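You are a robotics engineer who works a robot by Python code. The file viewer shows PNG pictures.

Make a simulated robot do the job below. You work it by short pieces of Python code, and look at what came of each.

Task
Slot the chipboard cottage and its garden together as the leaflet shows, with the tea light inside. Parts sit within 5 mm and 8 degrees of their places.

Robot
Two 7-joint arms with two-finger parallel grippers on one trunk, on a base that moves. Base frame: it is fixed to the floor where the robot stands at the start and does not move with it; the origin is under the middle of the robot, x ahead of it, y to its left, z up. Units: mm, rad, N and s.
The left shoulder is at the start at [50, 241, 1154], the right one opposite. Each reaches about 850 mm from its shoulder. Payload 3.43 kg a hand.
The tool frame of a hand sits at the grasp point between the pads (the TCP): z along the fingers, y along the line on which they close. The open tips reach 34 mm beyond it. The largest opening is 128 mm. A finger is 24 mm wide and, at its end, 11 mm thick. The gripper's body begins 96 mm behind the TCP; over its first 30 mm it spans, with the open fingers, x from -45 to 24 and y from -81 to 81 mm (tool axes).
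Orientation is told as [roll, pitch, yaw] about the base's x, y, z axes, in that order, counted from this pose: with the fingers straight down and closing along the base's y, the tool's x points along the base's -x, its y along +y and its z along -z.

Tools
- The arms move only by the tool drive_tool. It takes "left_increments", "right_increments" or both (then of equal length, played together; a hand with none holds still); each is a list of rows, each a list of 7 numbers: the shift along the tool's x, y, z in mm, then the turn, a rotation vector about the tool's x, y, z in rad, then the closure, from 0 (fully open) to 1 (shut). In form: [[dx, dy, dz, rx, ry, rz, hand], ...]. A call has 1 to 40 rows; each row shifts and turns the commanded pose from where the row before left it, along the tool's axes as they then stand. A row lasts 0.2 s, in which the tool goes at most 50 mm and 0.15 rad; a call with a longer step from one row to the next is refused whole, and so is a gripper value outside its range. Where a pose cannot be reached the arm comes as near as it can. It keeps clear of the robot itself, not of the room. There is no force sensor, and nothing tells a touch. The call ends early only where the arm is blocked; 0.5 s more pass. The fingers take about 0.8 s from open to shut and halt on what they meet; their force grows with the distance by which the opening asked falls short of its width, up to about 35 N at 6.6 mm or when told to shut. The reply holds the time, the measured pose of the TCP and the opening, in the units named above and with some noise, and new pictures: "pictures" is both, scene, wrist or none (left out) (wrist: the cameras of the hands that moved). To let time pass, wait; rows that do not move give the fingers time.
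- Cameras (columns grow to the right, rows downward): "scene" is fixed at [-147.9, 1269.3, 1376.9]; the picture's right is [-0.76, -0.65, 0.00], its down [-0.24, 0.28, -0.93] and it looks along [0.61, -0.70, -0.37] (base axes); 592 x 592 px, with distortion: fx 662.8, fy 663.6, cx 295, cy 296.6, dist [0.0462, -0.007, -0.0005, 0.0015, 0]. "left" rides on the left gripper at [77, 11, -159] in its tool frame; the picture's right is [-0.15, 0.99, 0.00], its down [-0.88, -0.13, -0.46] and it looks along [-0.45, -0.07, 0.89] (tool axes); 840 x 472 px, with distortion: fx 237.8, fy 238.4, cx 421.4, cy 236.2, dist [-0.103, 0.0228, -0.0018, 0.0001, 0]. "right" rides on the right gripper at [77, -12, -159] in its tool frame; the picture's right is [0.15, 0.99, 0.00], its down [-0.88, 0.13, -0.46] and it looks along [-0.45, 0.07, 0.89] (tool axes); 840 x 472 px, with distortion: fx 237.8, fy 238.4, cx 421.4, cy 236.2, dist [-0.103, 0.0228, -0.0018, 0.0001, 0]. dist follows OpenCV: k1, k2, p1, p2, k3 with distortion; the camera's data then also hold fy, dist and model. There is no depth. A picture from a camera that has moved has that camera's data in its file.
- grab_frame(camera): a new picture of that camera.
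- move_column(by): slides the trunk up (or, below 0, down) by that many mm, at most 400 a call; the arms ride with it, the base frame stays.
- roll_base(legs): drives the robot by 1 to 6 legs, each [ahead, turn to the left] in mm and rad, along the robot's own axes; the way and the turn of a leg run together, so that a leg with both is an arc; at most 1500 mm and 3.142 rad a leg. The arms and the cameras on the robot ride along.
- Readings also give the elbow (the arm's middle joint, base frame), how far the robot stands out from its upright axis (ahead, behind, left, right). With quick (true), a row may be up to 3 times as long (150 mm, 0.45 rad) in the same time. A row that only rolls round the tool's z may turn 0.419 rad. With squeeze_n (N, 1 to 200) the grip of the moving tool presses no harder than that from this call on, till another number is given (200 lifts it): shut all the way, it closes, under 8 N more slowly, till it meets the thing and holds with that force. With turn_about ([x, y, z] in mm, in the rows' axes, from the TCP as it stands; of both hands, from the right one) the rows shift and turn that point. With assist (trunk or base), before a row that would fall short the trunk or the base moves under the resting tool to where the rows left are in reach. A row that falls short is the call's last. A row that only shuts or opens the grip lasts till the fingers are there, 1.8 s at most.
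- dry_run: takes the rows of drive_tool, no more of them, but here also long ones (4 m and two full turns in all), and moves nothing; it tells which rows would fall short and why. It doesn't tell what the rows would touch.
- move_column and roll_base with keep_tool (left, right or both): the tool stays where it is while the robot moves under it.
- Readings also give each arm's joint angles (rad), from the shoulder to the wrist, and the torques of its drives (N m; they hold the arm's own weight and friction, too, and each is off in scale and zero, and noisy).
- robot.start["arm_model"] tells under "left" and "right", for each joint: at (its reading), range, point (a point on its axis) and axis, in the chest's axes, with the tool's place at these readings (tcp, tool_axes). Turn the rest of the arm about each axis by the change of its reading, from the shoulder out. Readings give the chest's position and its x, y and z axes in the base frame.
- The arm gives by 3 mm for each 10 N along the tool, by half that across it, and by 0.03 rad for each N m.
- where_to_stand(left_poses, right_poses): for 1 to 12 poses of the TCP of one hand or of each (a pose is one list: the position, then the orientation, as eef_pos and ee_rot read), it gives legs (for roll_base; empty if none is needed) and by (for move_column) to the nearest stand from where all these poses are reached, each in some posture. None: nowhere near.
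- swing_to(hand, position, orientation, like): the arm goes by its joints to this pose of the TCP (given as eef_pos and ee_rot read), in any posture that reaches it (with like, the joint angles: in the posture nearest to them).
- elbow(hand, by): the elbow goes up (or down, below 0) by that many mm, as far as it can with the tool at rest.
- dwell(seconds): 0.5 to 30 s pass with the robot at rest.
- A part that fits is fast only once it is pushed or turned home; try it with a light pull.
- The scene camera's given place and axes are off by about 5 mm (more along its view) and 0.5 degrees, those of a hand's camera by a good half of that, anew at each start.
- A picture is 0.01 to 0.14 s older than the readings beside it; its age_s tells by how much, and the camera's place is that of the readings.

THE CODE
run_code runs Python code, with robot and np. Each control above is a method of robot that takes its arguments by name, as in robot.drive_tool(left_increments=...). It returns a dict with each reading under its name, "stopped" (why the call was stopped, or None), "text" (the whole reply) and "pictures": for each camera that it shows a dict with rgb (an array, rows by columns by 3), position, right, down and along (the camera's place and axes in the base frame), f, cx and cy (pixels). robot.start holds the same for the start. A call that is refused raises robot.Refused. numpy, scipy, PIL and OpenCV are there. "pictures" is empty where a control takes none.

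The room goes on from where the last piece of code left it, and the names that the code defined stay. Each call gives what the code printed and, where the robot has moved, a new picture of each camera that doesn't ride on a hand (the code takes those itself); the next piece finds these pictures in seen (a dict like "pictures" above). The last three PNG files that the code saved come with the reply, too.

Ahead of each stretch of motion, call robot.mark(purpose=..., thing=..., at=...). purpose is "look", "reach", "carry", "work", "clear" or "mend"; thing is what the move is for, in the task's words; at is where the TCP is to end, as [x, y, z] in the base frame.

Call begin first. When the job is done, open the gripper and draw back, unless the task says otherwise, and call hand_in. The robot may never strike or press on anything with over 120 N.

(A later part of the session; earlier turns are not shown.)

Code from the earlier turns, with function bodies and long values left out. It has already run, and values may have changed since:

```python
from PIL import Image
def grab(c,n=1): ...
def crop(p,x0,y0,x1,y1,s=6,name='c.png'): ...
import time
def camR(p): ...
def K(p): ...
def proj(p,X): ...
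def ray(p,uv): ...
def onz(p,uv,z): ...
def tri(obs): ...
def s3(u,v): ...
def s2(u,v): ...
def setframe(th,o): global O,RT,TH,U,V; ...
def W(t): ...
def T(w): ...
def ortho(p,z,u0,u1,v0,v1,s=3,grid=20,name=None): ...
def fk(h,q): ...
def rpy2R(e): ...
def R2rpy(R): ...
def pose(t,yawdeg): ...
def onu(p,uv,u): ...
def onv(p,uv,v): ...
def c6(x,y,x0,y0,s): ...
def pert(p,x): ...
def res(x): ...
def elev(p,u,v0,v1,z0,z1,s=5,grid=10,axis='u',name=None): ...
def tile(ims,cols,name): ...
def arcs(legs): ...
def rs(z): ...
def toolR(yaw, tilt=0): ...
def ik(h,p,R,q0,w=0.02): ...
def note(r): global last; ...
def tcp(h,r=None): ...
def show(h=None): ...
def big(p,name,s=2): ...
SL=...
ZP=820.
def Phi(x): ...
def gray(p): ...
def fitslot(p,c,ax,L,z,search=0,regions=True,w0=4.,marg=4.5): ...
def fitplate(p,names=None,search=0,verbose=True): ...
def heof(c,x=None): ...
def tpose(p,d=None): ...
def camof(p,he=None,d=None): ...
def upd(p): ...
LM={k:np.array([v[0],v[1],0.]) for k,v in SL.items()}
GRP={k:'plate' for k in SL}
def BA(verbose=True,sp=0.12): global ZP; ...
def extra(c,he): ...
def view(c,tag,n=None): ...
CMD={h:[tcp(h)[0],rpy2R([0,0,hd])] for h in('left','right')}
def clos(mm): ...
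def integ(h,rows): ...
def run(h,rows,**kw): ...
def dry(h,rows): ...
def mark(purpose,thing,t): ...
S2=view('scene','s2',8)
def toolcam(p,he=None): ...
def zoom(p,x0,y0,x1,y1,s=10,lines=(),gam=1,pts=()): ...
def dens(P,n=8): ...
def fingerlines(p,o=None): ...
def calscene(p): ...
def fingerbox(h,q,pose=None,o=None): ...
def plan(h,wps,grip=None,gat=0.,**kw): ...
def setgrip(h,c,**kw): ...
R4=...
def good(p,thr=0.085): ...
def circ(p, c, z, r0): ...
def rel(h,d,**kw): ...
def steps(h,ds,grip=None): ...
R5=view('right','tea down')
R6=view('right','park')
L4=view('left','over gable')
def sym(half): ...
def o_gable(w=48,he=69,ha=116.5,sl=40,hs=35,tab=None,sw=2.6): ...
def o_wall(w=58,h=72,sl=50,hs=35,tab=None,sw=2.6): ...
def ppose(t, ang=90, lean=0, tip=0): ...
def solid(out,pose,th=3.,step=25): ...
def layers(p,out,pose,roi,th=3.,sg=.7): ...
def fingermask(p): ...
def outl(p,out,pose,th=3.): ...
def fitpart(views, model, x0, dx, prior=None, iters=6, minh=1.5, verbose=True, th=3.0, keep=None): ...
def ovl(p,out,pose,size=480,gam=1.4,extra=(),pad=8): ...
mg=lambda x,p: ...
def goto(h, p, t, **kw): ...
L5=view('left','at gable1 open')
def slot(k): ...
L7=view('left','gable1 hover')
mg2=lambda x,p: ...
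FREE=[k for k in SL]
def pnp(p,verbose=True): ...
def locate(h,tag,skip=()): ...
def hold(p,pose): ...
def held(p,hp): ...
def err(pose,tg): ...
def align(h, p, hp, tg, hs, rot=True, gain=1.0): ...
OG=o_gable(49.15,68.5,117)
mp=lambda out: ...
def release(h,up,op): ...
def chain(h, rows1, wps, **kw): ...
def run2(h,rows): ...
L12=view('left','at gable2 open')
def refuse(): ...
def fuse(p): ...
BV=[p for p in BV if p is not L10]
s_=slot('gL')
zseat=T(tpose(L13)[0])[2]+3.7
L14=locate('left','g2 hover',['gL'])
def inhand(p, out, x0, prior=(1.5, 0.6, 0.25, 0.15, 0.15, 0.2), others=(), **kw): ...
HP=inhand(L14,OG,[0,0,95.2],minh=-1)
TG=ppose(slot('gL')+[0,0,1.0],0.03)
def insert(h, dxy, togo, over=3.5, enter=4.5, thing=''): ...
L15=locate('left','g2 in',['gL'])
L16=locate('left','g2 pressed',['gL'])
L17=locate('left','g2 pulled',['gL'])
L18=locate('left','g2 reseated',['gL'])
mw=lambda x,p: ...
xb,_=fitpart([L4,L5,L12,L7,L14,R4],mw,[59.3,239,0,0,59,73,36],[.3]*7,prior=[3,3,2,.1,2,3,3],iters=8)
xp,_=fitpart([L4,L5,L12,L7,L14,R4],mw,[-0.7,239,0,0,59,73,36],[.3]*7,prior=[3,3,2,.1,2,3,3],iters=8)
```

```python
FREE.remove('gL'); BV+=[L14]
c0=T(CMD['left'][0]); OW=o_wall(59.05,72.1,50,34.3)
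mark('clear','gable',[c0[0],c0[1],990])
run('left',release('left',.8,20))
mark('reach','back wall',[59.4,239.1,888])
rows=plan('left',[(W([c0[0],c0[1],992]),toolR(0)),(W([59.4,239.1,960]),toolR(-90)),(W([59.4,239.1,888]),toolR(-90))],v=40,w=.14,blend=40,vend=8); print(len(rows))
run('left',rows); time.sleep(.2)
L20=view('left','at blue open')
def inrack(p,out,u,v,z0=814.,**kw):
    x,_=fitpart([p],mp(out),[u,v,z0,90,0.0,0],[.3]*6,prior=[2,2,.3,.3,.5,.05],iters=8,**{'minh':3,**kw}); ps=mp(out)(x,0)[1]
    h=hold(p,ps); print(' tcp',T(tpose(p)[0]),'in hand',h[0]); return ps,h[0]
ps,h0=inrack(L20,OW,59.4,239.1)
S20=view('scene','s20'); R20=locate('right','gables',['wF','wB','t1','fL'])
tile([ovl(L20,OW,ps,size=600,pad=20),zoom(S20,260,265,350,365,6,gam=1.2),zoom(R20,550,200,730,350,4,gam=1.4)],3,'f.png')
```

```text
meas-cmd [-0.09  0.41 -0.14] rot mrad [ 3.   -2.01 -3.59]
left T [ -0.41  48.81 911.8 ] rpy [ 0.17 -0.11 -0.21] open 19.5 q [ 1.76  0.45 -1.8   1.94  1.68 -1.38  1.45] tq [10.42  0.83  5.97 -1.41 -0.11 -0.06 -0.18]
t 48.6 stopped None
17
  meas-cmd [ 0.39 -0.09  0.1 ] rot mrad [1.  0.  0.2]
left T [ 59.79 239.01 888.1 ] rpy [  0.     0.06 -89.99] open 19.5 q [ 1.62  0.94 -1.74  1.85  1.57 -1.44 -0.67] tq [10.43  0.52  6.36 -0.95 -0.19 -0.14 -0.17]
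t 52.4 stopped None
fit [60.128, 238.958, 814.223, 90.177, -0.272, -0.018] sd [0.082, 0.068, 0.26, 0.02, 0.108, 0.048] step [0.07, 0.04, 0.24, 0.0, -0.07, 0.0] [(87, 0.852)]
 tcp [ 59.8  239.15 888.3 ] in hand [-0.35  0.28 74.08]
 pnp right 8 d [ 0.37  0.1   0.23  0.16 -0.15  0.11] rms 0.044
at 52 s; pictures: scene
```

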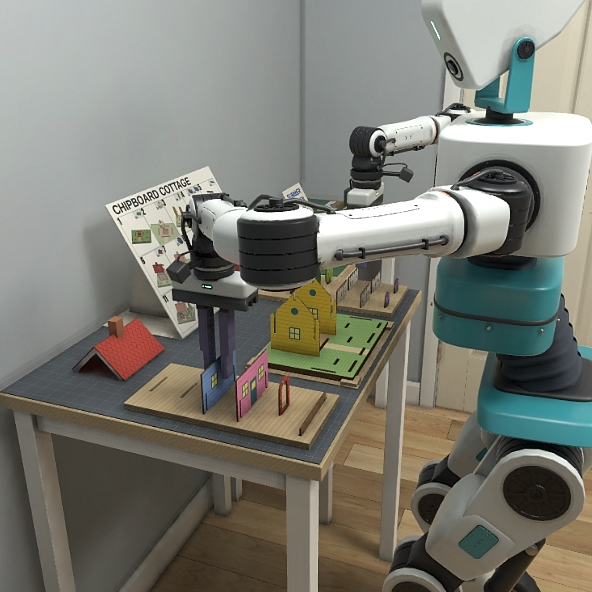

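```python
def tile(ims,cols,name):
    rows=[ims[i:i+cols] for i in range(0,len(ims),cols)]
    o=Image.new('RGB',(max(sum(i.width+4 for i in r) for r in rows),sum(max(i.height for i in r)+4 for r in rows))); y=0
    for r in rows:
        x=0
        for i in r: o.paste(i,(x,y)); x+=i.width+4
        y+=max(i.height for i in r)+4
    if max(o.size)>1980: f=1980/max(o.size); o=o.resize((int(o.width*f),int(o.height*f)),Image.LANCZOS)
    o.save(name); return o
setgrip('left',1); L21=view('left','blue shut')
c0=T(CMD['left'][0]); s_=slot('wB'); zseat=T(tpose(L21)[0])[2]+3.4
mark('carry','back wall',[s_[0],s_[1],zseat])
rows=plan('left',[(W([c0[0],c0[1],zseat+70]),toolR(-90)),(W([58,150,zseat+104]),toolR(-90)),(W([s_[0],s_[1]+.3,zseat+104]),toolR(-90)),(W([s_[0],s_[1]+.3,zseat+86]),toolR(-90))],v=36,blend=30,vend=5)
run('left',rows); time.sleep(.3)
L22=locate('left','blue hover',['wB']); R22=locate('right','blue hover',['wF','wB','t1','fL']); S22=view('scene','s22')
HP=inhand(L22,OW,[-.35,-.2,74.2],minh=-1); TG=ppose(slot('wB')+[0,0,1.0],90.03); err(held(L22,HP),TG)
GP={}
for k in('gL','gR'):
    x,_=fitpart([L22],mp(OG),[*slot(k)[:2],817.5,0,0,0],[.3]*6,prior=[1,.5,.3,.3,2,.3],iters=7,minh=3); GP[k]=mp(OG)(x,0)[1]
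zoom(L22,335,110,505,290,7,[(l,(255,0,0,110)) for k in GP for l in outl(L22,OG,GP[k])]+[(l,(0,255,255,130)) for l in outl(L22,OW,held(L22,HP))],1.4).save('f.png')
```

```text
meas-cmd [0.48 0.2  0.3 ] rot mrad [ 1.  -2.   0.2]
left T [ 59.88 239.3  888.3 ] rpy [  0.11   0.06 -89.99] open 1.8 q [ 1.62  0.94 -1.74  1.85  1.57 -1.44 -0.67] tq [ 9.68  0.35  6.25 -1.09 -0.14 -0.15 -0.15]
t 53.2 stopped None
  meas-cmd [-0.44 -0.18 -0.81] rot mrad [1.  0.  0.2]
left T [ 39.64  -1.24 977.1 ] rpy [  0.     0.06 -89.99] open 1.8 q [ 1.79  0.28 -1.63  1.66  1.78 -1.55 -0.21] tq [11.37  1.16  6.13 -1.55 -0.21 -0.06 -0.19]
t 55.9 stopped None
 pnp left 8 d [0.68 0.28 1.64 0.21 0.08 1.61] rms 0.053
 pnp right 8 d [ 0.26  0.15  0.33  0.12 -0.03  0.33] rms 0.043
fit [-0.356, 0.128, 74.117, -0.122, 0.035, -0.124] sd [0.186, 0.071, 0.243, 0.064, 0.144, 0.136] step [0.3, -0.14, -0.04, 0.1, 0.05, 0.18] [(48, 0.749)]
 to go [ -0.55   0.1  -86.99] mrad [  -0.6    -3.34 3137.86]
fit [-0.017, 49.743, 816.431, 0.058, 2.009, -0.899] sd [0.135, 0.096, 0.198, 0.031, 0.088, 0.151] step [0.3, 0.46, 0.95, 0.17, 0.33, 0.07] [(61, 0.914)]
fit [0.507, -51.352, 817.795, -0.262, 0.921, -0.061] sd [0.16, 0.256, 0.255, 0.244, 0.309, 0.213] step [-0.1, -0.05, 0.19, -0.2, -0.08, 0.3] [(29, 0.825)]
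at 56 s; pictures: scene, f.png
```

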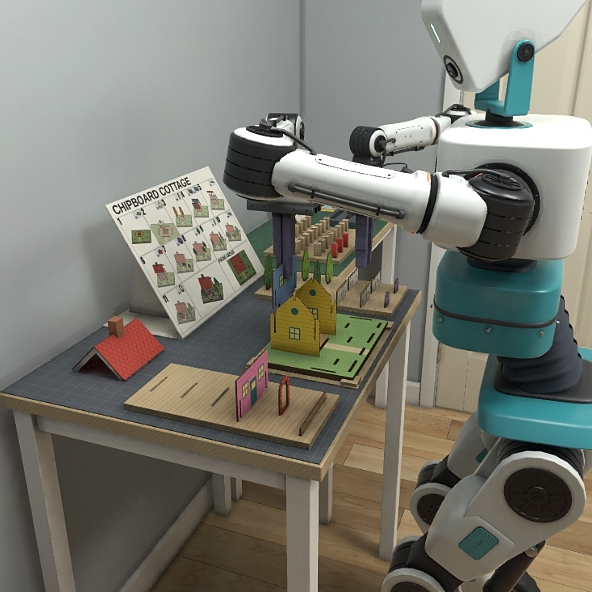

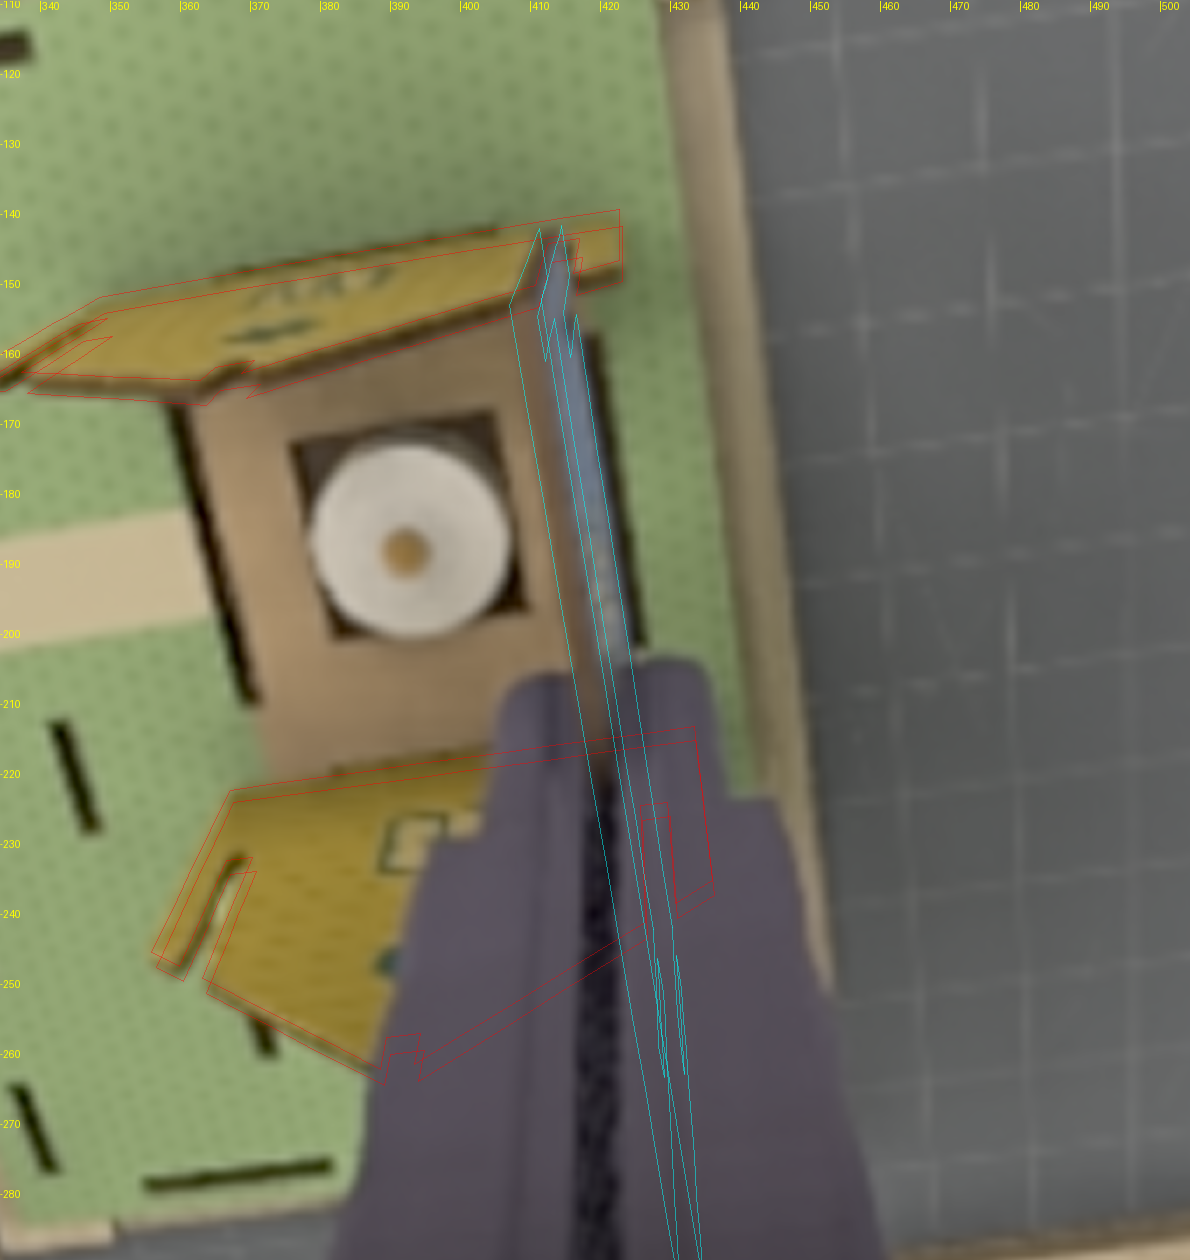

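```python
BV+=[L22,L18]; BA(False); pnp(L22)
TG=ppose(slot('wB')+[0,0,1.0],-89.97); dp,_=err(held(L22,HP),TG)
mark('work','back wall',[s_[0],s_[1],zseat])
run('left',rel('left',[dp[0],dp[1],dp[2]+47],v=14,vend=4)); time.sleep(.2)
L23=locate('left','blue 47',['wB']); HP=inhand(L23,OW,[-.35,-.1,74.2],minh=-1); err(held(L23,HP),TG)
R23=locate('right','blue 47',['wF','wB','t1','fL']); S23=view('scene','s23')
tile([zoom(L23,375,115,465,225,7,[(l,(0,255,255,100)) for l in outl(L23,OW,held(L23,HP))],1.4),zoom(L23,375,115,465,225,7,[],1.4),zoom(S23,260,265,330,365,7,gam=1.3)],3,'f.png')
```

```text
HE L [1.48 0.47 1.49 0.66 0.19 4.68] +- [0.4  0.34 2.21 0.69 0.82 0.73]
HE R [ 2.5  -1.39 -1.27  0.51 -4.63 -2.11] +- [0.4  0.37 2.21 0.56 0.73 0.73]
{'plate': np.float64(816.3144759153837)} [2.21]
 pnp left 8 d [0.32 0.03 1.28 0.17 0.15 1.67] rms 0.048
 to go [ -0.42   0.46 -86.87] mrad [-2.12  0.29 -3.78]
  meas-cmd [ 0.27  1.38 -0.34] rot mrad [ 1.  -2.   0.2]
left T [ 39.93   0.78 937.7 ] rpy [  0.11   0.06 -89.99] open 1.8 q [ 1.72  0.28 -1.67  1.68  1.7  -1.5  -0.2 ] tq [11.04  0.6   6.26 -1.84 -0.26 -0.1  -0.13]
t 57.4 stopped None
 pnp left 7 d [-0.11 -0.96  0.13  0.11  0.19  0.95] rms 0.026
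fit [-0.172, 0.394, 74.198, -0.042, -0.08, -0.298] sd [0.124, 0.052, 0.243, 0.066, 0.139, 0.128] step [0.03, -0.05, -0.05, 0.03, -0.01, 0.07] [(47, 0.831)]
 to go [ -0.04  -0.72 -46.62] mrad [-1.2   1.33 -5.02]
 pnp right 8 d [0.29 0.13 0.34 0.16 0.13 0.05] rms 0.040
at 57 s; pictures: scene, f.png
```

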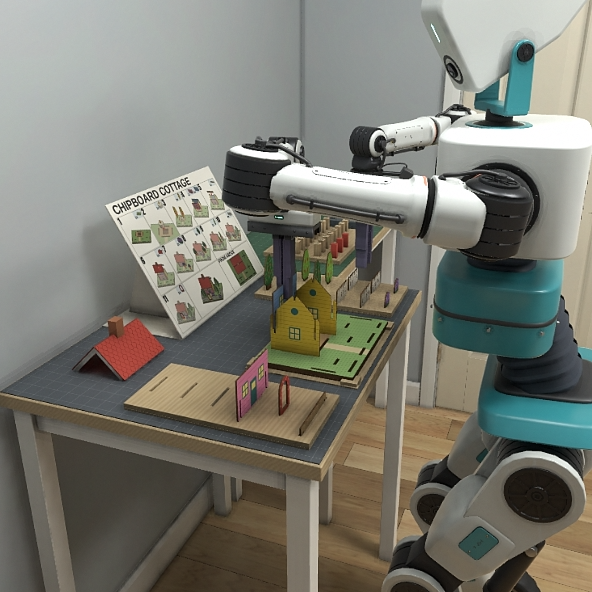

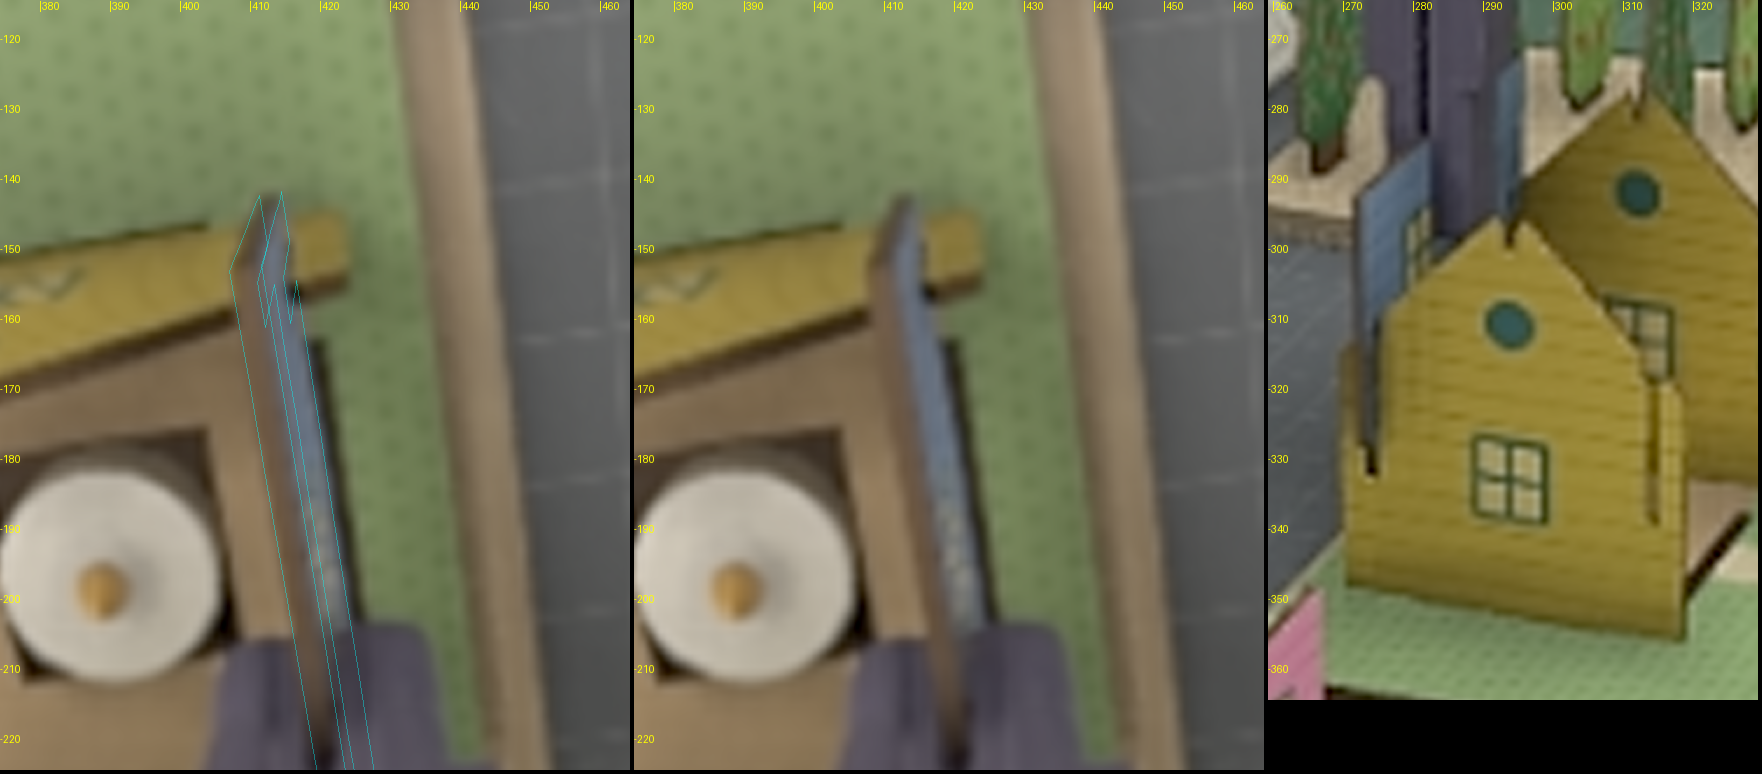

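```python
def lagz(h): return tcp(h)[0][2]-CMD[h][0][2]
run('left',steps('left',[[0,-.8,-3],[0,0,-5],[0,0,-5],[0,0,-5]]))
if lagz('left')<2.2:
    run('left',steps('left',[[0,0,-6],[0,0,-6.5],[0,0,-4.5]])); time.sleep(.2)
L24=locate('left','blue 11',['wB']); dp,_=err(held(L24,HP),TG)
```

```text
meas-cmd [ 0.14 -0.    0.16] rot mrad [1.  0.  0.2]
left T [ 39.8  -1.4 920.2] rpy [  0.     0.06 -89.99] open 1.8 q [ 1.69  0.28 -1.71  1.67  1.68 -1.46 -0.19] tq [11.17  0.97  6.23 -1.31 -0.29 -0.04 -0.08]
t 58.5 stopped None
  meas-cmd [0.5  0.72 0.16] rot mrad [1.  0.  0.2]
left T [ 40.16  -0.68 903.2 ] rpy [  0.     0.06 -89.99] open 1.8 q [ 1.66  0.28 -1.72  1.67  1.65 -1.44 -0.19] tq [11.35  0.39  6.27 -1.29 -0.25 -0.04 -0.14]
t 59.4 stopped None
 pnp left 7 d [-0.24 -0.49  0.56  0.56  0.36  1.53] rms 0.052
 to go [ -0.3    0.36 -12.5 ] mrad [-0.89  0.69 -5.09]
at 59 s; pictures: scene
```

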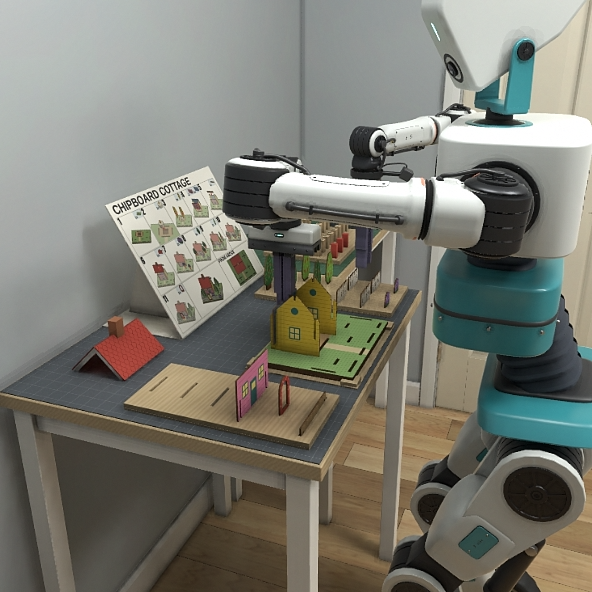

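```python
ok=insert('left',[-.3,.3],12.5,over=2.5)
L25=locate('left','blue in',['wB']); err(held(L25,HP),TG); print('seat',T(tpose(L25)[0])[2],'expected',zseat)
```

```text
meas-cmd [-0.94  0.29  1.36] rot mrad [ 1.  -2.   0.2]
left T [ 38.41  -0.81 896.4 ] rpy [  0.11   0.06 -89.99] open 1.8 q [ 1.65  0.28 -1.73  1.68  1.63 -1.43 -0.19] tq [11.2   0.51  6.19 -1.41 -0.07 -0.14 -0.17]
t 60.5 stopped None
 lag 1.4 (was 0.2) dtq -0.15
  meas-cmd [-0.4   0.63  2.96] rot mrad [ 1.  -2.   0.2]
left T [ 38.96  -0.47 891.  ] rpy [  0.11   0.06 -89.99] open 1.8 q [ 1.64  0.28 -1.74  1.67  1.62 -1.42 -0.19] tq [ 8.94  0.65  4.59 -1.38 -0.31  0.35 -0.17]
t 61.3 stopped None
 pnp left 6 d [0.37 0.08 0.28 0.41 0.12 0.98] rms 0.051
 to go [-0.33 -0.28 -0.15] mrad [-1.2   2.57 -4.62]
seat 891.6659837112899 expected 891.9064163435357
at 61 s; pictures: scene
```

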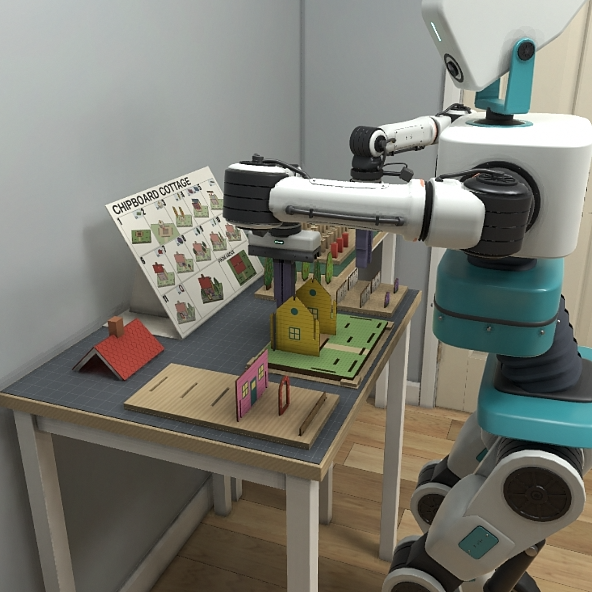

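```python
FREE.remove('wB'); BV+=[L23,L25]
c0=T(CMD['left'][0])
mark('clear','back wall',[c0[0],c0[1],980])
run('left',release('left',2.5,20))
mark('reach','front wall',[-0.7,239,888])
rows=plan('left',[(W([c0[0],c0[1],982]),toolR(-90)),(W([30,90,982]),toolR(-90)),(W([-0.7,239,955]),toolR(-90)),(W([-0.7,239,888]),toolR(-90))],v=40,blend=40,vend=8)
run('left',rows); time.sleep(.2)
L26=view('left','at pink open'); ps,h0=inrack(L26,OW,-0.7,238.8)
S26=view('scene','s26')
tile([ovl(L26,OW,ps,size=600,pad=20),zoom(S26,260,265,350,365,6,gam=1.2)],3,'f.png')
```

```text
meas-cmd [-0.43  0.53  0.46] rot mrad [ 1.  -2.   0.2]
left T [ 38.92  -0.56 891.  ] rpy [  0.11   0.06 -89.99] open 19.7 q [ 1.64  0.28 -1.74  1.67  1.62 -1.42 -0.19] tq [11.34  0.55  6.51 -0.98 -0.17 -0.12 -0.16]
t 62.0 stopped None
  meas-cmd [-0.45  0.69  1.  ] rot mrad [1.  0.  0.2]
left T [ -1.15 239.69 889.  ] rpy [  0.     0.06 -89.99] open 19.7 q [ 1.67  1.06 -1.77  2.09  1.55 -1.45 -0.55] tq [ 8.7  -0.12  5.91 -0.81 -0.24 -0.07 -0.1 ]
t 64.9 stopped None
fit [-0.717, 239.458, 814.36, 90.037, -0.041, 0.011] sd [0.065, 0.058, 0.25, 0.017, 0.089, 0.047] step [0.01, 0.07, 1.07, -0.0, 0.09, 0.03] [(85, 0.895)]
 tcp [ -1.05 239.54 888.54] in hand [-0.26  0.3  74.18]
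at 65 s; pictures: scene, f.png
```

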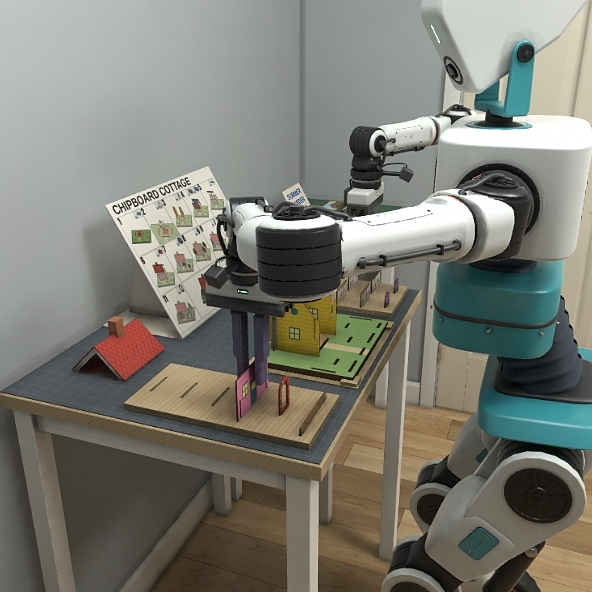

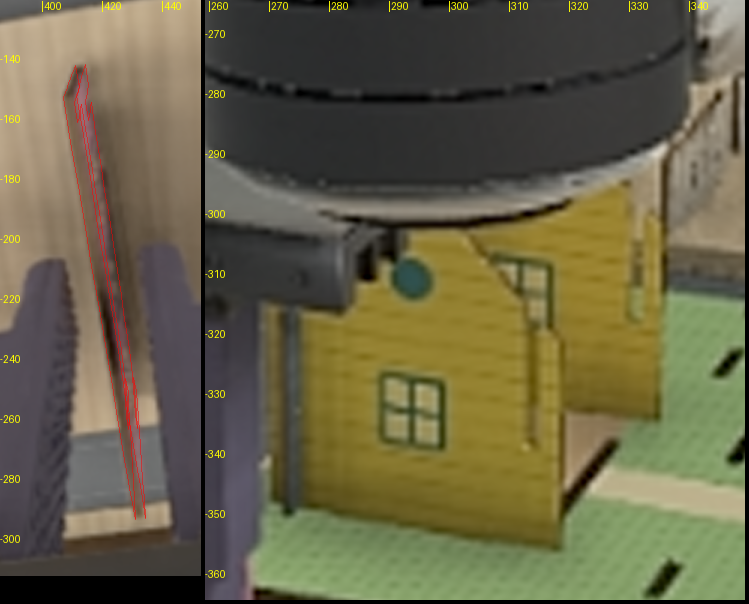

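```python
setgrip('left',1); L27=view('left','pink shut')
c0=T(CMD['left'][0]); s_=slot('wF'); zseat=T(tpose(L27)[0])[2]+3.2
mark('carry','front wall',[s_[0],s_[1],zseat])
rows=plan('left',[(W([c0[0],c0[1],zseat+88]),toolR(-90)),(W([-50,140,zseat+104]),toolR(-90)),(W([s_[0],s_[1],zseat+104]),toolR(-90)),(W([s_[0],s_[1],zseat+84]),toolR(-90))],v=36,blend=30,vend=5)
run('left',rows); time.sleep(.3)
L28=locate('left','pink hover',['wF']); TG=ppose(slot('wF')+[0,0,1.0],-89.97)
HP=inhand(L28,OW,[-.25,.15,74.2],minh=-1); dp,_=err(held(L28,HP),TG)
zoom(L28,375,115,505,225,7,[(l,(0,255,255,100)) for l in outl(L28,OW,held(L28,HP))],1.4).save('f.png')
```

```text
meas-cmd [-0.35  0.66  1.2 ] rot mrad [ 1.  -2.   0.2]
left T [ -1.05 239.66 889.2 ] rpy [  0.11   0.06 -89.99] open 1.7 q [ 1.67  1.06 -1.77  2.09  1.55 -1.45 -0.55] tq [ 8.1   0.02  5.73 -0.91 -0.17 -0.14 -0.17]
t 65.7 stopped None
  meas-cmd [ 0.59 -0.18  0.36] rot mrad [1.  0.  0.2]
left T [-39.68  -1.29 976.3 ] rpy [  0.     0.06 -89.99] open 1.7 q [ 1.82  0.32 -1.62  1.95  1.8  -1.51  0.04] tq [10.06  1.16  5.83 -1.78 -0.23 -0.07 -0.19]
t 68.8 stopped None
 pnp left 6 d [-0.22 -0.34  0.42 -0.08  0.12  0.75] rms 0.042
fit [0.908, 0.226, 74.222, 0.044, -0.023, 0.021] sd [0.313, 0.064, 0.227, 0.081, 0.147, 0.109] step [0.01, -0.01, 0.03, -0.01, 0.02, 0.02] [(48, 0.78)]
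 to go [ -0.79  -0.73 -85.13] mrad [-2.42  0.03 -1.65]
at 69 s; pictures: scene, f.png
```

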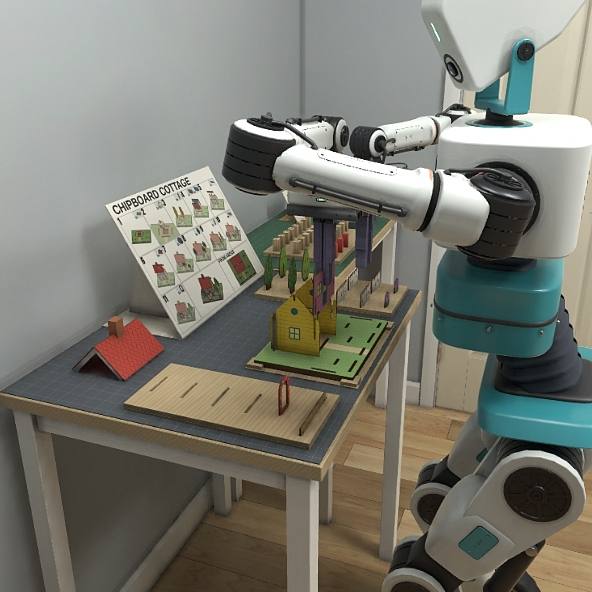

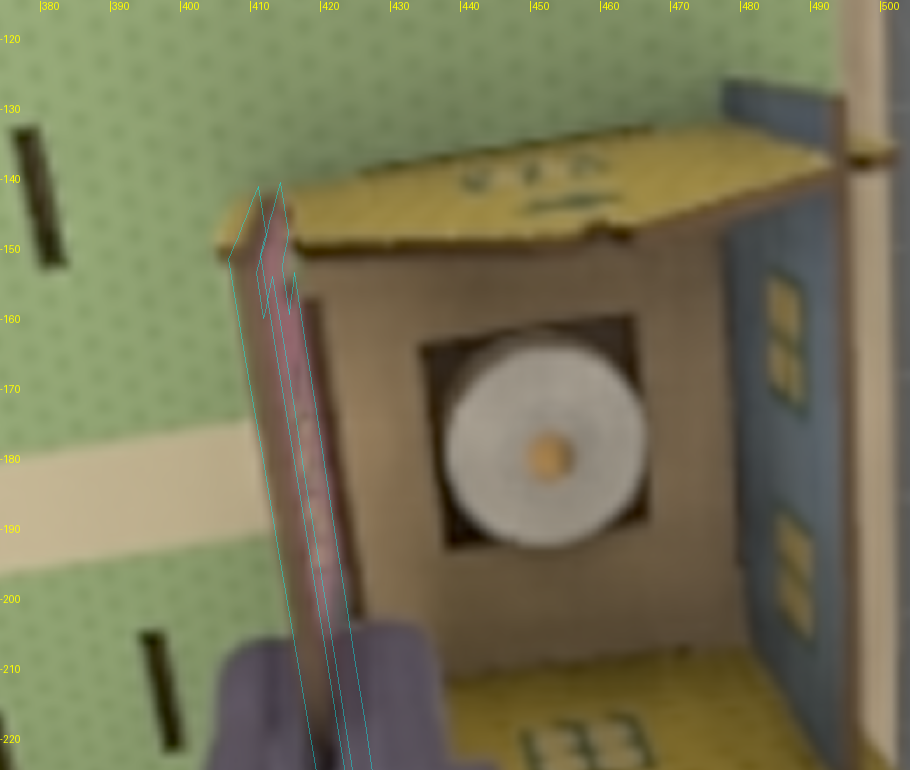

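```python
HP=inhand(L27,OW,[-.25,.15,74.2],minh=3); dp,_=err(held(L28,HP),TG)
mark('work','front wall',[s_[0],s_[1],zseat])
run('left',rel('left',[dp[0],dp[1]-.4,dp[2]+47],v=14,vend=5)); time.sleep(.2)
L29=locate('left','pink 47',['wF']); dp,_=err(held(L29,HP),TG)
if abs(dp[0])<1.2 and abs(dp[1])<1.3:
    run('left',steps('left',[[dp[0],dp[1],-3],[0,0,-5],[0,0,-5],[0,0,-5]]))
    if lagz('left')<2.2:
        run('left',steps('left',[[0,0,-6],[0,0,-6.5],[0,0,-4.5]])); time.sleep(.2)
        L30=locate('left','pink 11',['wF']); dp,_=err(held(L30,HP),TG)
        if abs(dp[0])<.9 and abs(dp[1])<1.1:
            ok=insert('left',dp[:2],-dp[2],over=2.5)
            L31=locate('left','pink in',['wF']); err(held(L31,HP),TG); print('seat',T(tpose(L31)[0])[2],'expected',zseat)
```

```text
fit [-0.122, 0.289, 74.02, 0.044, -0.151, -0.061] sd [0.065, 0.083, 0.235, 0.078, 0.087, 0.124] step [-0.0, 0.1, -0.35, 0.03, -0.09, -0.2] [(34, 0.908)]
 to go [ -0.86   0.3  -85.32] mrad [-1.14  0.03 -2.46]
  meas-cmd [0.89 1.07 0.79] rot mrad [ 1.  -0.  -1.8]
left T [-40.23  -0.14 938.4 ] rpy [  0.     0.06 -90.1 ] open 1.7 q [ 1.77  0.31 -1.7   1.97  1.72 -1.44  0.06] tq [10.05  1.14  6.   -1.44 -0.19 -0.09 -0.13]
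t 70.1 stopped None
 pnp left 5 d [ 0.03 -0.52 -0.26  0.11 -0.03  1.95] rms 0.088
 to go [ -0.03  -0.26 -46.78] mrad [-0.03 -0.2  -1.29]
  meas-cmd [0.18 0.42 0.89] rot mrad [ 1.  -2.   0.2]
left T [-40.97  -1.05 920.5 ] rpy [  0.11   0.06 -89.99] open 1.7 q [ 1.74  0.3  -1.72  1.97  1.68 -1.42  0.07] tq [ 9.76  0.8   5.59 -1.26 -0.1   0.   -0.23]
t 71.3 stopped None
  meas-cmd [1.63 0.34 1.89] rot mrad [ 1.  -2.   0.2]
left T [-39.52  -1.14 904.5 ] rpy [  0.11   0.06 -89.99] open 1.7 q [ 1.71  0.3  -1.75  1.97  1.64 -1.4   0.07] tq [ 9.77  0.78  6.36 -1.26 -0.12 -0.11 -0.14]
t 72.2 stopped None
 pnp left 5 d [-1.26 -0.33 -0.54  0.23  0.1   1.51] rms 0.071
 to go [  0.37   0.26 -12.23] mrad [-0.35  0.52 -2.49]
  meas-cmd [0.41 0.06 1.62] rot mrad [ 1.  -2.   0.2]
left T [-40.38  -1.15 896.5 ] rpy [  0.11   0.06 -89.99] open 1.7 q [ 1.7   0.3  -1.76  1.97  1.62 -1.39  0.07] tq [ 9.65  0.82  5.82 -1.06 -0.06 -0.1  -0.2 ]
t 73.3 stopped None
 lag 1.6 (was 1.9) dtq -0.12
  meas-cmd [1.5  1.05 5.22] rot mrad [ 1.  -2.   0.2]
left T [-39.28  -0.16 893.1 ] rpy [  0.11   0.06 -89.99] open 1.7 q [ 1.69  0.3  -1.77  1.97  1.61 -1.38  0.07] tq [ 7.62  0.04  3.62 -1.61 -0.48  0.23 -0.2 ]
t 74.0 stopped None
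 pnp left 5 d [-0.77 -0.74 -1.08  0.09 -0.01  1.1 ] rms 0.078
 to go [-0.25  0.02 -0.57] mrad [-0.68  1.27 -2.5 ]
seat 891.9005623839323 expected 891.9395103859248
at 74 s; pictures: scene
```

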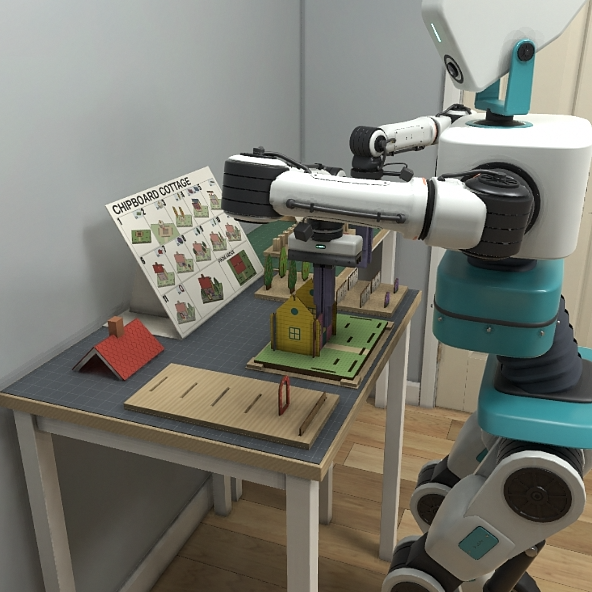

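```python
FREE.remove('wF'); BV+=[L28,L29,L31]; refuse(); BA(False)
def patchpix(p,c,r):
    cs=np.array([[c[0]+a*r,c[1]+b*r,ZP] for a in(-1,1) for b in(-1,1)]); X=W(cs)
    if ((X-p['position'])@p['along']).min()<50: return None
    uv=proj(p,X); g=gray(p)
    if uv.min()<1 or uv[:,0].max()>g.shape[1]-2 or uv[:,1].max()>g.shape[0]-2: return None
    x0,y0=np.floor(uv.min(0)).astype(int); x1,y1=np.ceil(uv.max(0)).astype(int)
    X,Y=np.meshgrid(np.arange(x0,x1+1),np.arange(y0,y1+1)); P=np.c_[X.ravel(),Y.ravel()]
    t=T(onz(p,P,ZP))[:,:2]; k=(np.abs(t-c)<r).all(1); return t[k],g[P[k,1],P[k,0]],p['f32'][P[k,1],P[k,0]]
def waves(t,I,c,ks):
    d=t-c; ph=t@ks.T; A=np.c_[np.cos(ph),np.sin(ph),np.ones(len(t)),d,d*d,d[:,0]*d[:,1]]
    co=np.linalg.lstsq(A,I,rcond=None)[0]; n=len(ks); z=(co[:n]-1j*co[n:2*n])/co[2*n]; return z,(A@co-I).std()/co[2*n]
cen=(LM['gL']+LM['gR']+LM['wF']+LM['wB'])[:2]/4; print(cen)
def clear(c,r):
    d=c-cen
    if d[0]-r<-128.5 or d[0]+r>58.5 or d[1]+r>103.5 or d[1]-r<-153.5: return False
    if abs(d[0])<44+r and abs(d[1])<54+r: return False
    if abs(d[1])<12.5+r and d[0]<0: return False
    for k,(u,v,ax,L) in SL.items():
        h=np.array([4.2,4.2]); h[ax]=L/2+2.5
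        if (np.abs(c-[u,v])<h+r).all(): return False
    return True
PR=8.5; PAT=[]
for u in np.arange(-125,60,1.):
    for v in np.arange(-150,105,1.):
        c=np.array([u,v])
        if clear(c,PR) and all(np.abs(c-q).max()>=2*PR for q in PAT): PAT.append(c)
print(len(PAT))
dat=[(c,patchpix(R4,c,PR)) for c in PAT]; dat=[(c,d) for c,d in dat if d is not None]
def power(k): return abs(sum((((d[1]/d[1].mean()-1)*np.exp(-1j*d[0]@k)).mean() if d[1].std()/d[1].mean()<.08 else 0) for c,d in dat))
from scipy.optimize import minimize
KS=[]
for k0 in [(1/6,0),(1/12,1/7.5),(-1/12,1/7.5)]:
    best=max(((power(2*np.pi*np.array([k0[0]*a,k0[1]*b])),a,b) for a in np.arange(.94,1.06,.008) for b in (np.arange(.94,1.06,.008) if k0[1] else [1])))
    s=minimize(lambda k:-power(2*np.pi*k),[k0[0]*best[1],k0[1]*best[2]+1e-4],method='Nelder-Mead',options=dict(xatol=1e-6)); KS.append(2*np.pi*s.x); print(1/s.x,s.fun/len(dat))
KS=np.array(KS)
def o_beam(w=60,h=16,sl=50,hs=7,b=-3): return sym([[sl-2.3,b],[sl-2.3,hs],[sl+2.3,hs],[sl+2.3,b],[w,b],[w,h]])
for p in (L7,L14,L26,L28): pnp(p,False)
tile([elev(p,-105+sg*1.5,170,310,800,850,7) for p,sg in [(L26,1),(L5,1),(R4,1),(L14,1),(S2,-1),(L22,1)]],2,'e1.png')
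```

```text
left 23 [  77.41   10.61 -160.15]
right 5 [  76.85  -11.6  -159.1 ]
HE L [1.15 0.52 1.52 0.47 0.5  5.  ] +- [0.27 0.26 2.21 0.65 0.67 0.68]
HE R [ 2.2  -1.25 -1.29  0.55 -4.63 -2.09] +- [0.33 0.31 2.21 0.55 0.73 0.7 ]
{'plate': np.float64(816.4181322500592)} [2.22]
[ 0.01 -0.98]
74
[   6.   3474.06] -0.011198691978346413
[12.09  6.77] -0.00206284125101702
[-11.22   7.84] -0.0008603391029272162
at 74 s; pictures: e1.png
```

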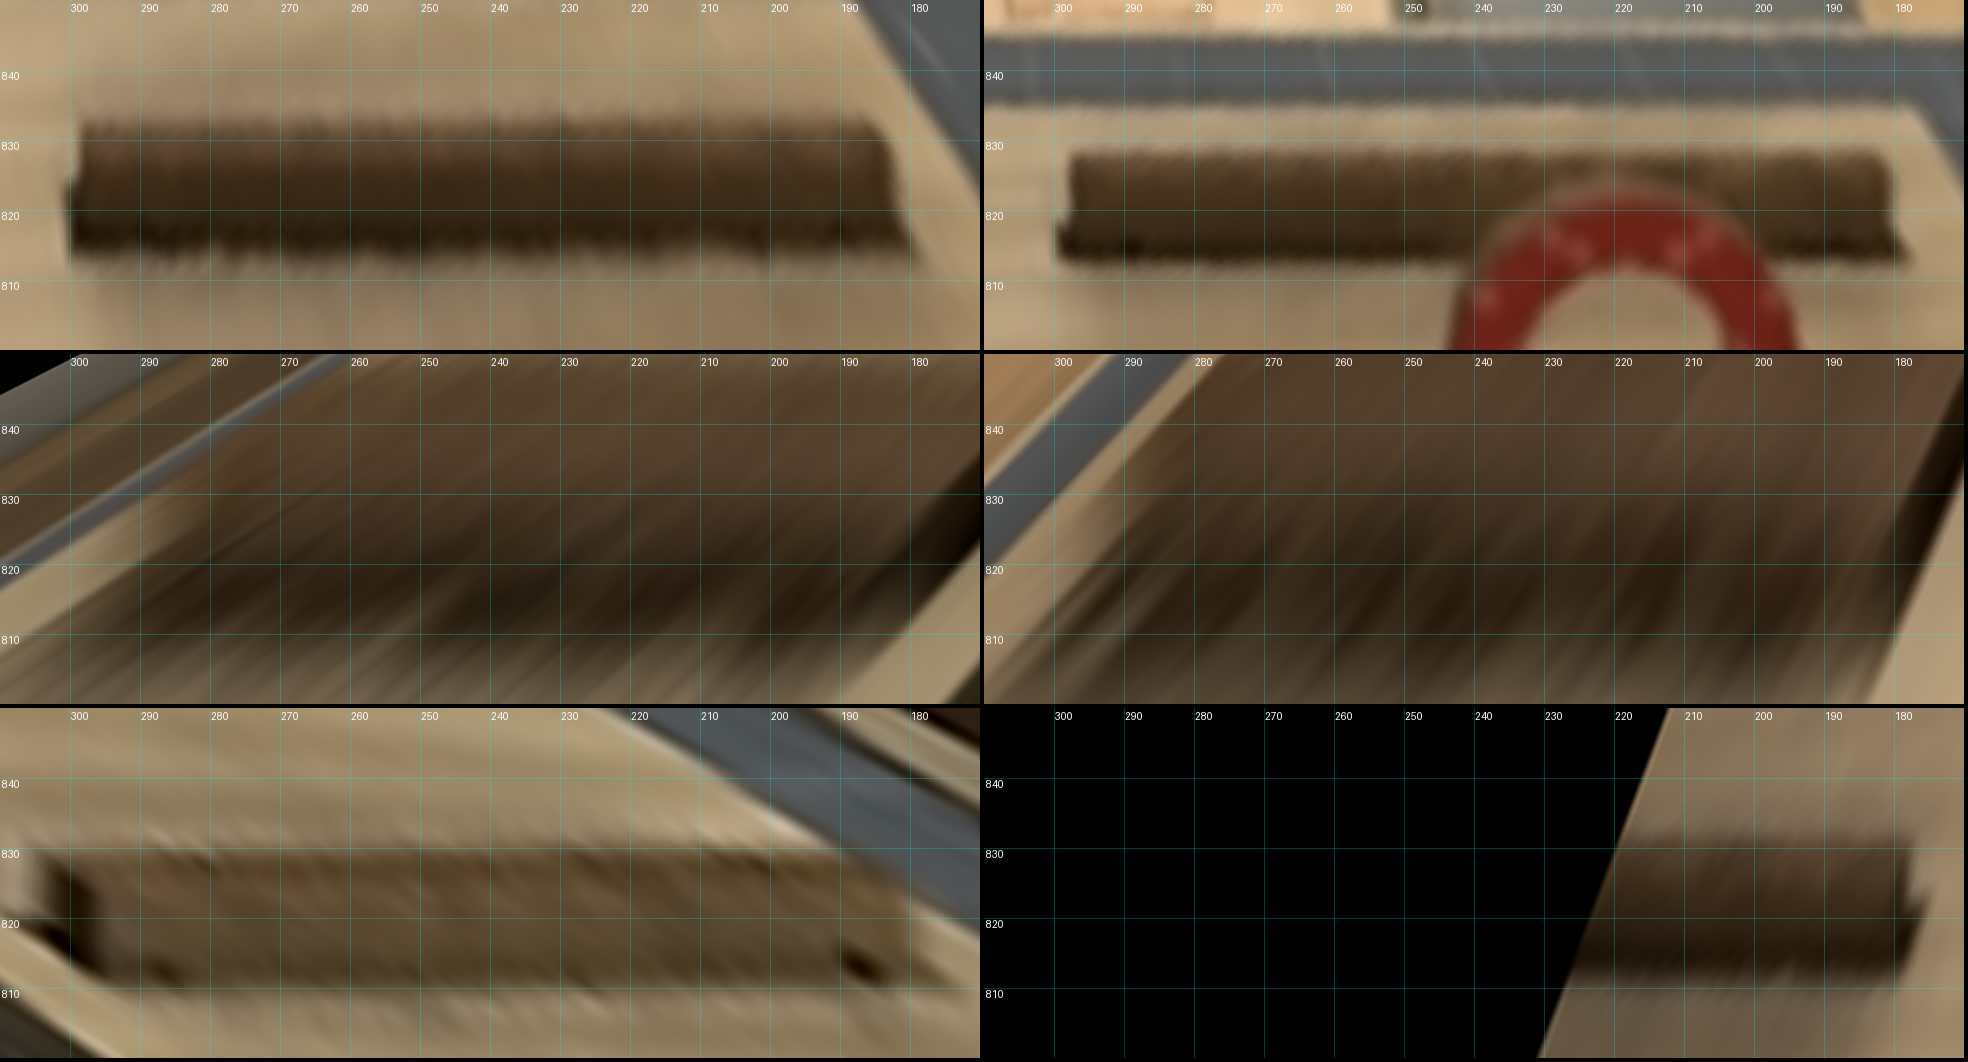

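```python
tt=np.concatenate([d[0] for c,d in dat if d[1].std()/d[1].mean()<.08]); II=np.concatenate([d[1]/d[1].mean()-1 for c,d in dat if d[1].std()/d[1].mean()<.08])
def power(k): return abs((II*np.exp(-2j*np.pi*tt@k)).mean())
fv=np.arange(.1,.2,.001); pw=[power([1/12,f]) for f in fv]; f0=fv[np.argmax(pw)]; print(1/f0,max(pw))
KS=[]
for k0 in [(1/6,1e-4),(1/12,f0),(-1/12,f0)]:
    s=minimize(lambda k:-power(k),k0,method='Nelder-Mead',options=dict(xatol=1e-7,fatol=1e-9,initial_simplex=np.array(k0)+np.array([[0,0],[5e-4,0],[0,5e-4]]))); KS.append(2*np.pi*s.x); print(1/s.x,s.fun)
KS=np.array(KS); Z0=np.array([(II*np.exp(-1j*tt@k)).mean()*2 for k in KS]); print(np.abs(Z0),np.angle(Z0))
CEN0=cen.copy()
def dots(p,verbose=True):
    # returns image positions of patch centres; patches tied to the plate centre
    out={}; sh=(LM['gL']+LM['gR']+LM['wF']+LM['wB'])[:2]/4-CEN0
    for i,c in enumerate(PAT):
        d=patchpix(p,c+sh,PR)
        if d is None or len(d[1])<70: continue
        t,I,rgb=d; m=rgb.mean(0)
        if not(m[1]>1.08*m[0] and m[1]>1.25*m[2]): continue
        z,rs=waves(t-sh,I,c,KS); a=np.abs(z)
        if rs>0.017 or (a>.006).sum()<3 or rs>1.3*a.mean(): continue
        ph=np.angle(z/Z0); w=a; dd=-np.linalg.lstsq(KS*w[:,None],ph*w,rcond=None)[0]
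        if np.abs(KS@dd+ph).max()>.35: continue
        out['d%d'%i]=(proj(p,W([*(c+sh+dd),ZP]))[0],dd)
        LM['d%d'%i]=np.r_[c+sh,0]; GRP['d%d'%i]='plate'
    if verbose and out: D=np.array([v[1] for v in out.values()]); print(' dots',p['name'],p['tag'],len(out),D.mean(0),D.std(0))
    return {k:v[0] for k,v in out.items()}
for p in [R4,R5,R6,L7,L14,L22,L23,L25,L28,L31]: dots(p)
mb=lambda x,p:(sym([[x[2],0],[x[2],x[3]]]),ppose([x[0],x[1],813.5],90,0,0))
xm,_=fitpart([L26,L5,R4,L14,L7,L20],mb,[-105,239.5,59,13],[.3]*4,prior=[3,3,2,3],iters=8,minh=5)
tile([ovl(p,*mb(xm,p),size=600) for p in [L26,L5,R4,L14]],4,'f.png')
```

```text
5.988023952095806 0.010181032076371648
[   6.   3353.68] -0.011974706493180078
[12.02  6.  ] -0.01033886777319604
[-12.     6.01] -0.010082661913262242
[0.02 0.02 0.02] [-0.04  2.58 -0.46]
 dots right tea hover 70 [ 0.01 -0.  ] [0.04 0.04]
 dots right tea down 70 [-0.01 -0.  ] [0.04 0.04]
 dots right park 53 [-0.03  0.09] [0.04 0.06]
 dots left gable1 hover 69 [-0.03  0.03] [0.05 0.05]
 dots left g2 hover 52 [-0.04  0.02] [0.05 0.09]
 dots left blue hover 38 [0.05 0.01] [0.09 0.1 ]
 dots left blue 47 36 [0.   0.03] [0.11 0.09]
 dots left blue in 30 [-0.06 -0.  ] [0.1  0.06]
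 dots left pink hover 30 [0.08 0.05] [0.07 0.14]
 dots left pink in 25 [0.07 0.02] [0.13 0.1 ]
fit [-105.253, 238.714, 58.882, 12.837] sd [0.01, 0.045, 0.046, 0.029] step [-0.07, -0.11, 0.17, -0.22] [(52, 0.987), (44, 0.86), (74, 0.851), (64, 0.782), (92, 0.741), (51, 0.951)]
at 74 s; pictures: f.png
```

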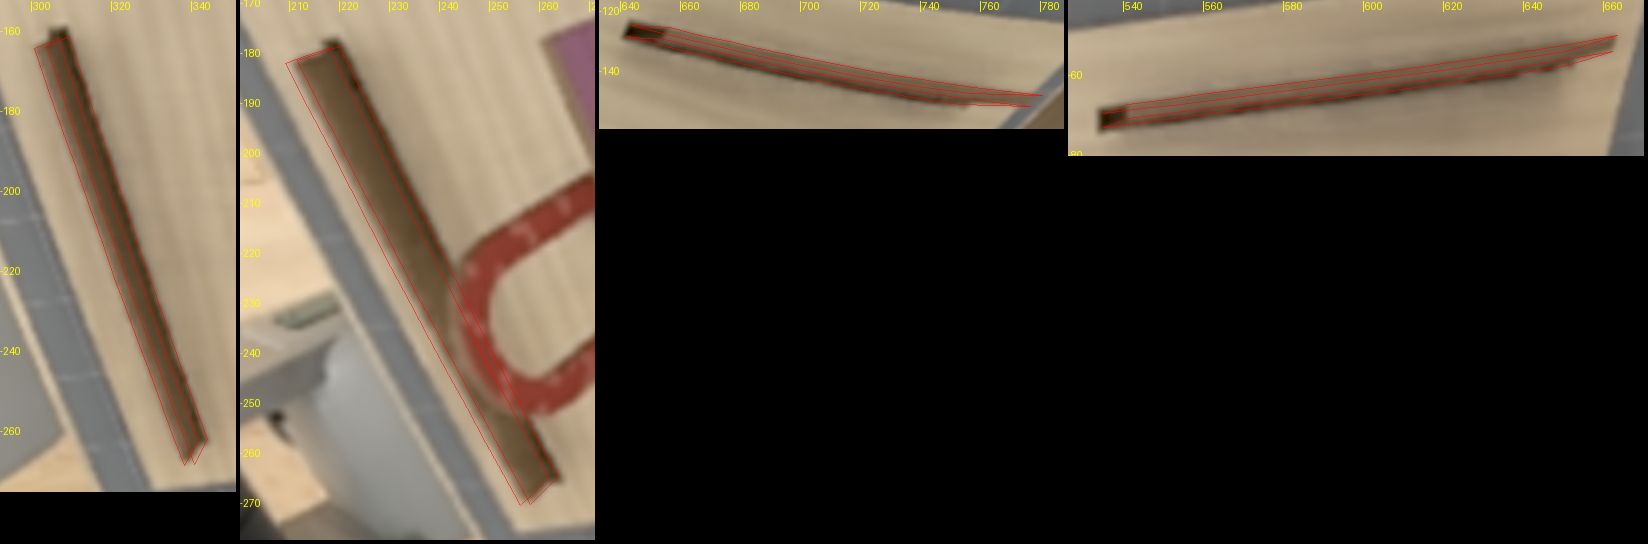

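```python
def locate(h,tag,skip=()):
    p=view(h,tag); p['fit']=fitplate(p,[k for k in FREE if k not in skip],verbose=False); good(p); so=dict(p['obs'])
    if so: pnp(p,False)
    for i in range(2):
        p['obs']={**so,**dots(p,False)}; pnp(p,i==1)
    p['obs_all']=p['obs']; p['obs']=so; return p
c0=T(CMD['left'][0]); OB=sym([[59,0],[59,12.8]])
r1=release('left',4.0,20)
rows=chain('left',r1,[(W([c0[0],c0[1],972]),toolR(-90)),(W([-75,90,965]),toolR(-90)),(W([-105,238.8,925]),toolR(-90)),(W([-105,238.8,850.5]),toolR(-90))],v=40,blend=40,vend=6)
t_=robot.dry_run(left_increments=rows)['text']; print(t_)
if 'every row' in t_:
    mark('clear','front wall',[c0[0],c0[1],972]); run('left',rows[:2])
    mark('reach','ridge beam',[-105,238.8,850.5]); run('left',rows[2:]); time.sleep(.2)
    L32=view('left','at beam open'); ps,h0=inrack(L32,OB,-105.2,238.8,813.5,minh=5); S32=view('scene','s32')
    tile([ovl(L32,OB,ps,size=600,pad=20),zoom(S32,260,265,350,365,6,gam=1.2),zoom(S32,280,370,350,450,7,gam=1.2)],3,'f.png')
```

```text
every row is in reach
  meas-cmd [1.87 0.61 1.32] rot mrad [ 1.  -2.   0.2]
left T [-38.91  -0.61 893.2 ] rpy [  0.11   0.06 -89.99] open 19.9 q [ 1.7   0.3  -1.78  1.97  1.61 -1.37  0.07] tq [10.48  1.07  6.16 -1.42 -0.13 -0.18 -0.19]
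t 74.9 stopped None
  meas-cmd [-0.02  2.17  1.4 ] rot mrad [ 3.  -2.  -1.8]
left T [-105.02  240.97  851.9 ] rpy [  0.11   0.17 -90.1 ] open 19.9 q [ 1.61  1.25 -1.89  2.45  1.35 -1.38 -0.35] tq [ 5.38  0.66  4.08  0.07 -0.26 -0.06 -0.09]
t 77.9 stopped None
fit [-105.322, 239.987, 813.54, 89.619, -0.742, -0.001] sd [0.067, 0.235, 0.274, 0.059, 0.471, 0.05] step [0.04, -0.02, 0.12, 0.04, 0.16, -0.0] [(67, 0.659)]
 tcp [-104.91  240.27  851.85] in hand [-0.38 -0.49 38.31]
at 78 s; pictures: scene, f.png
```

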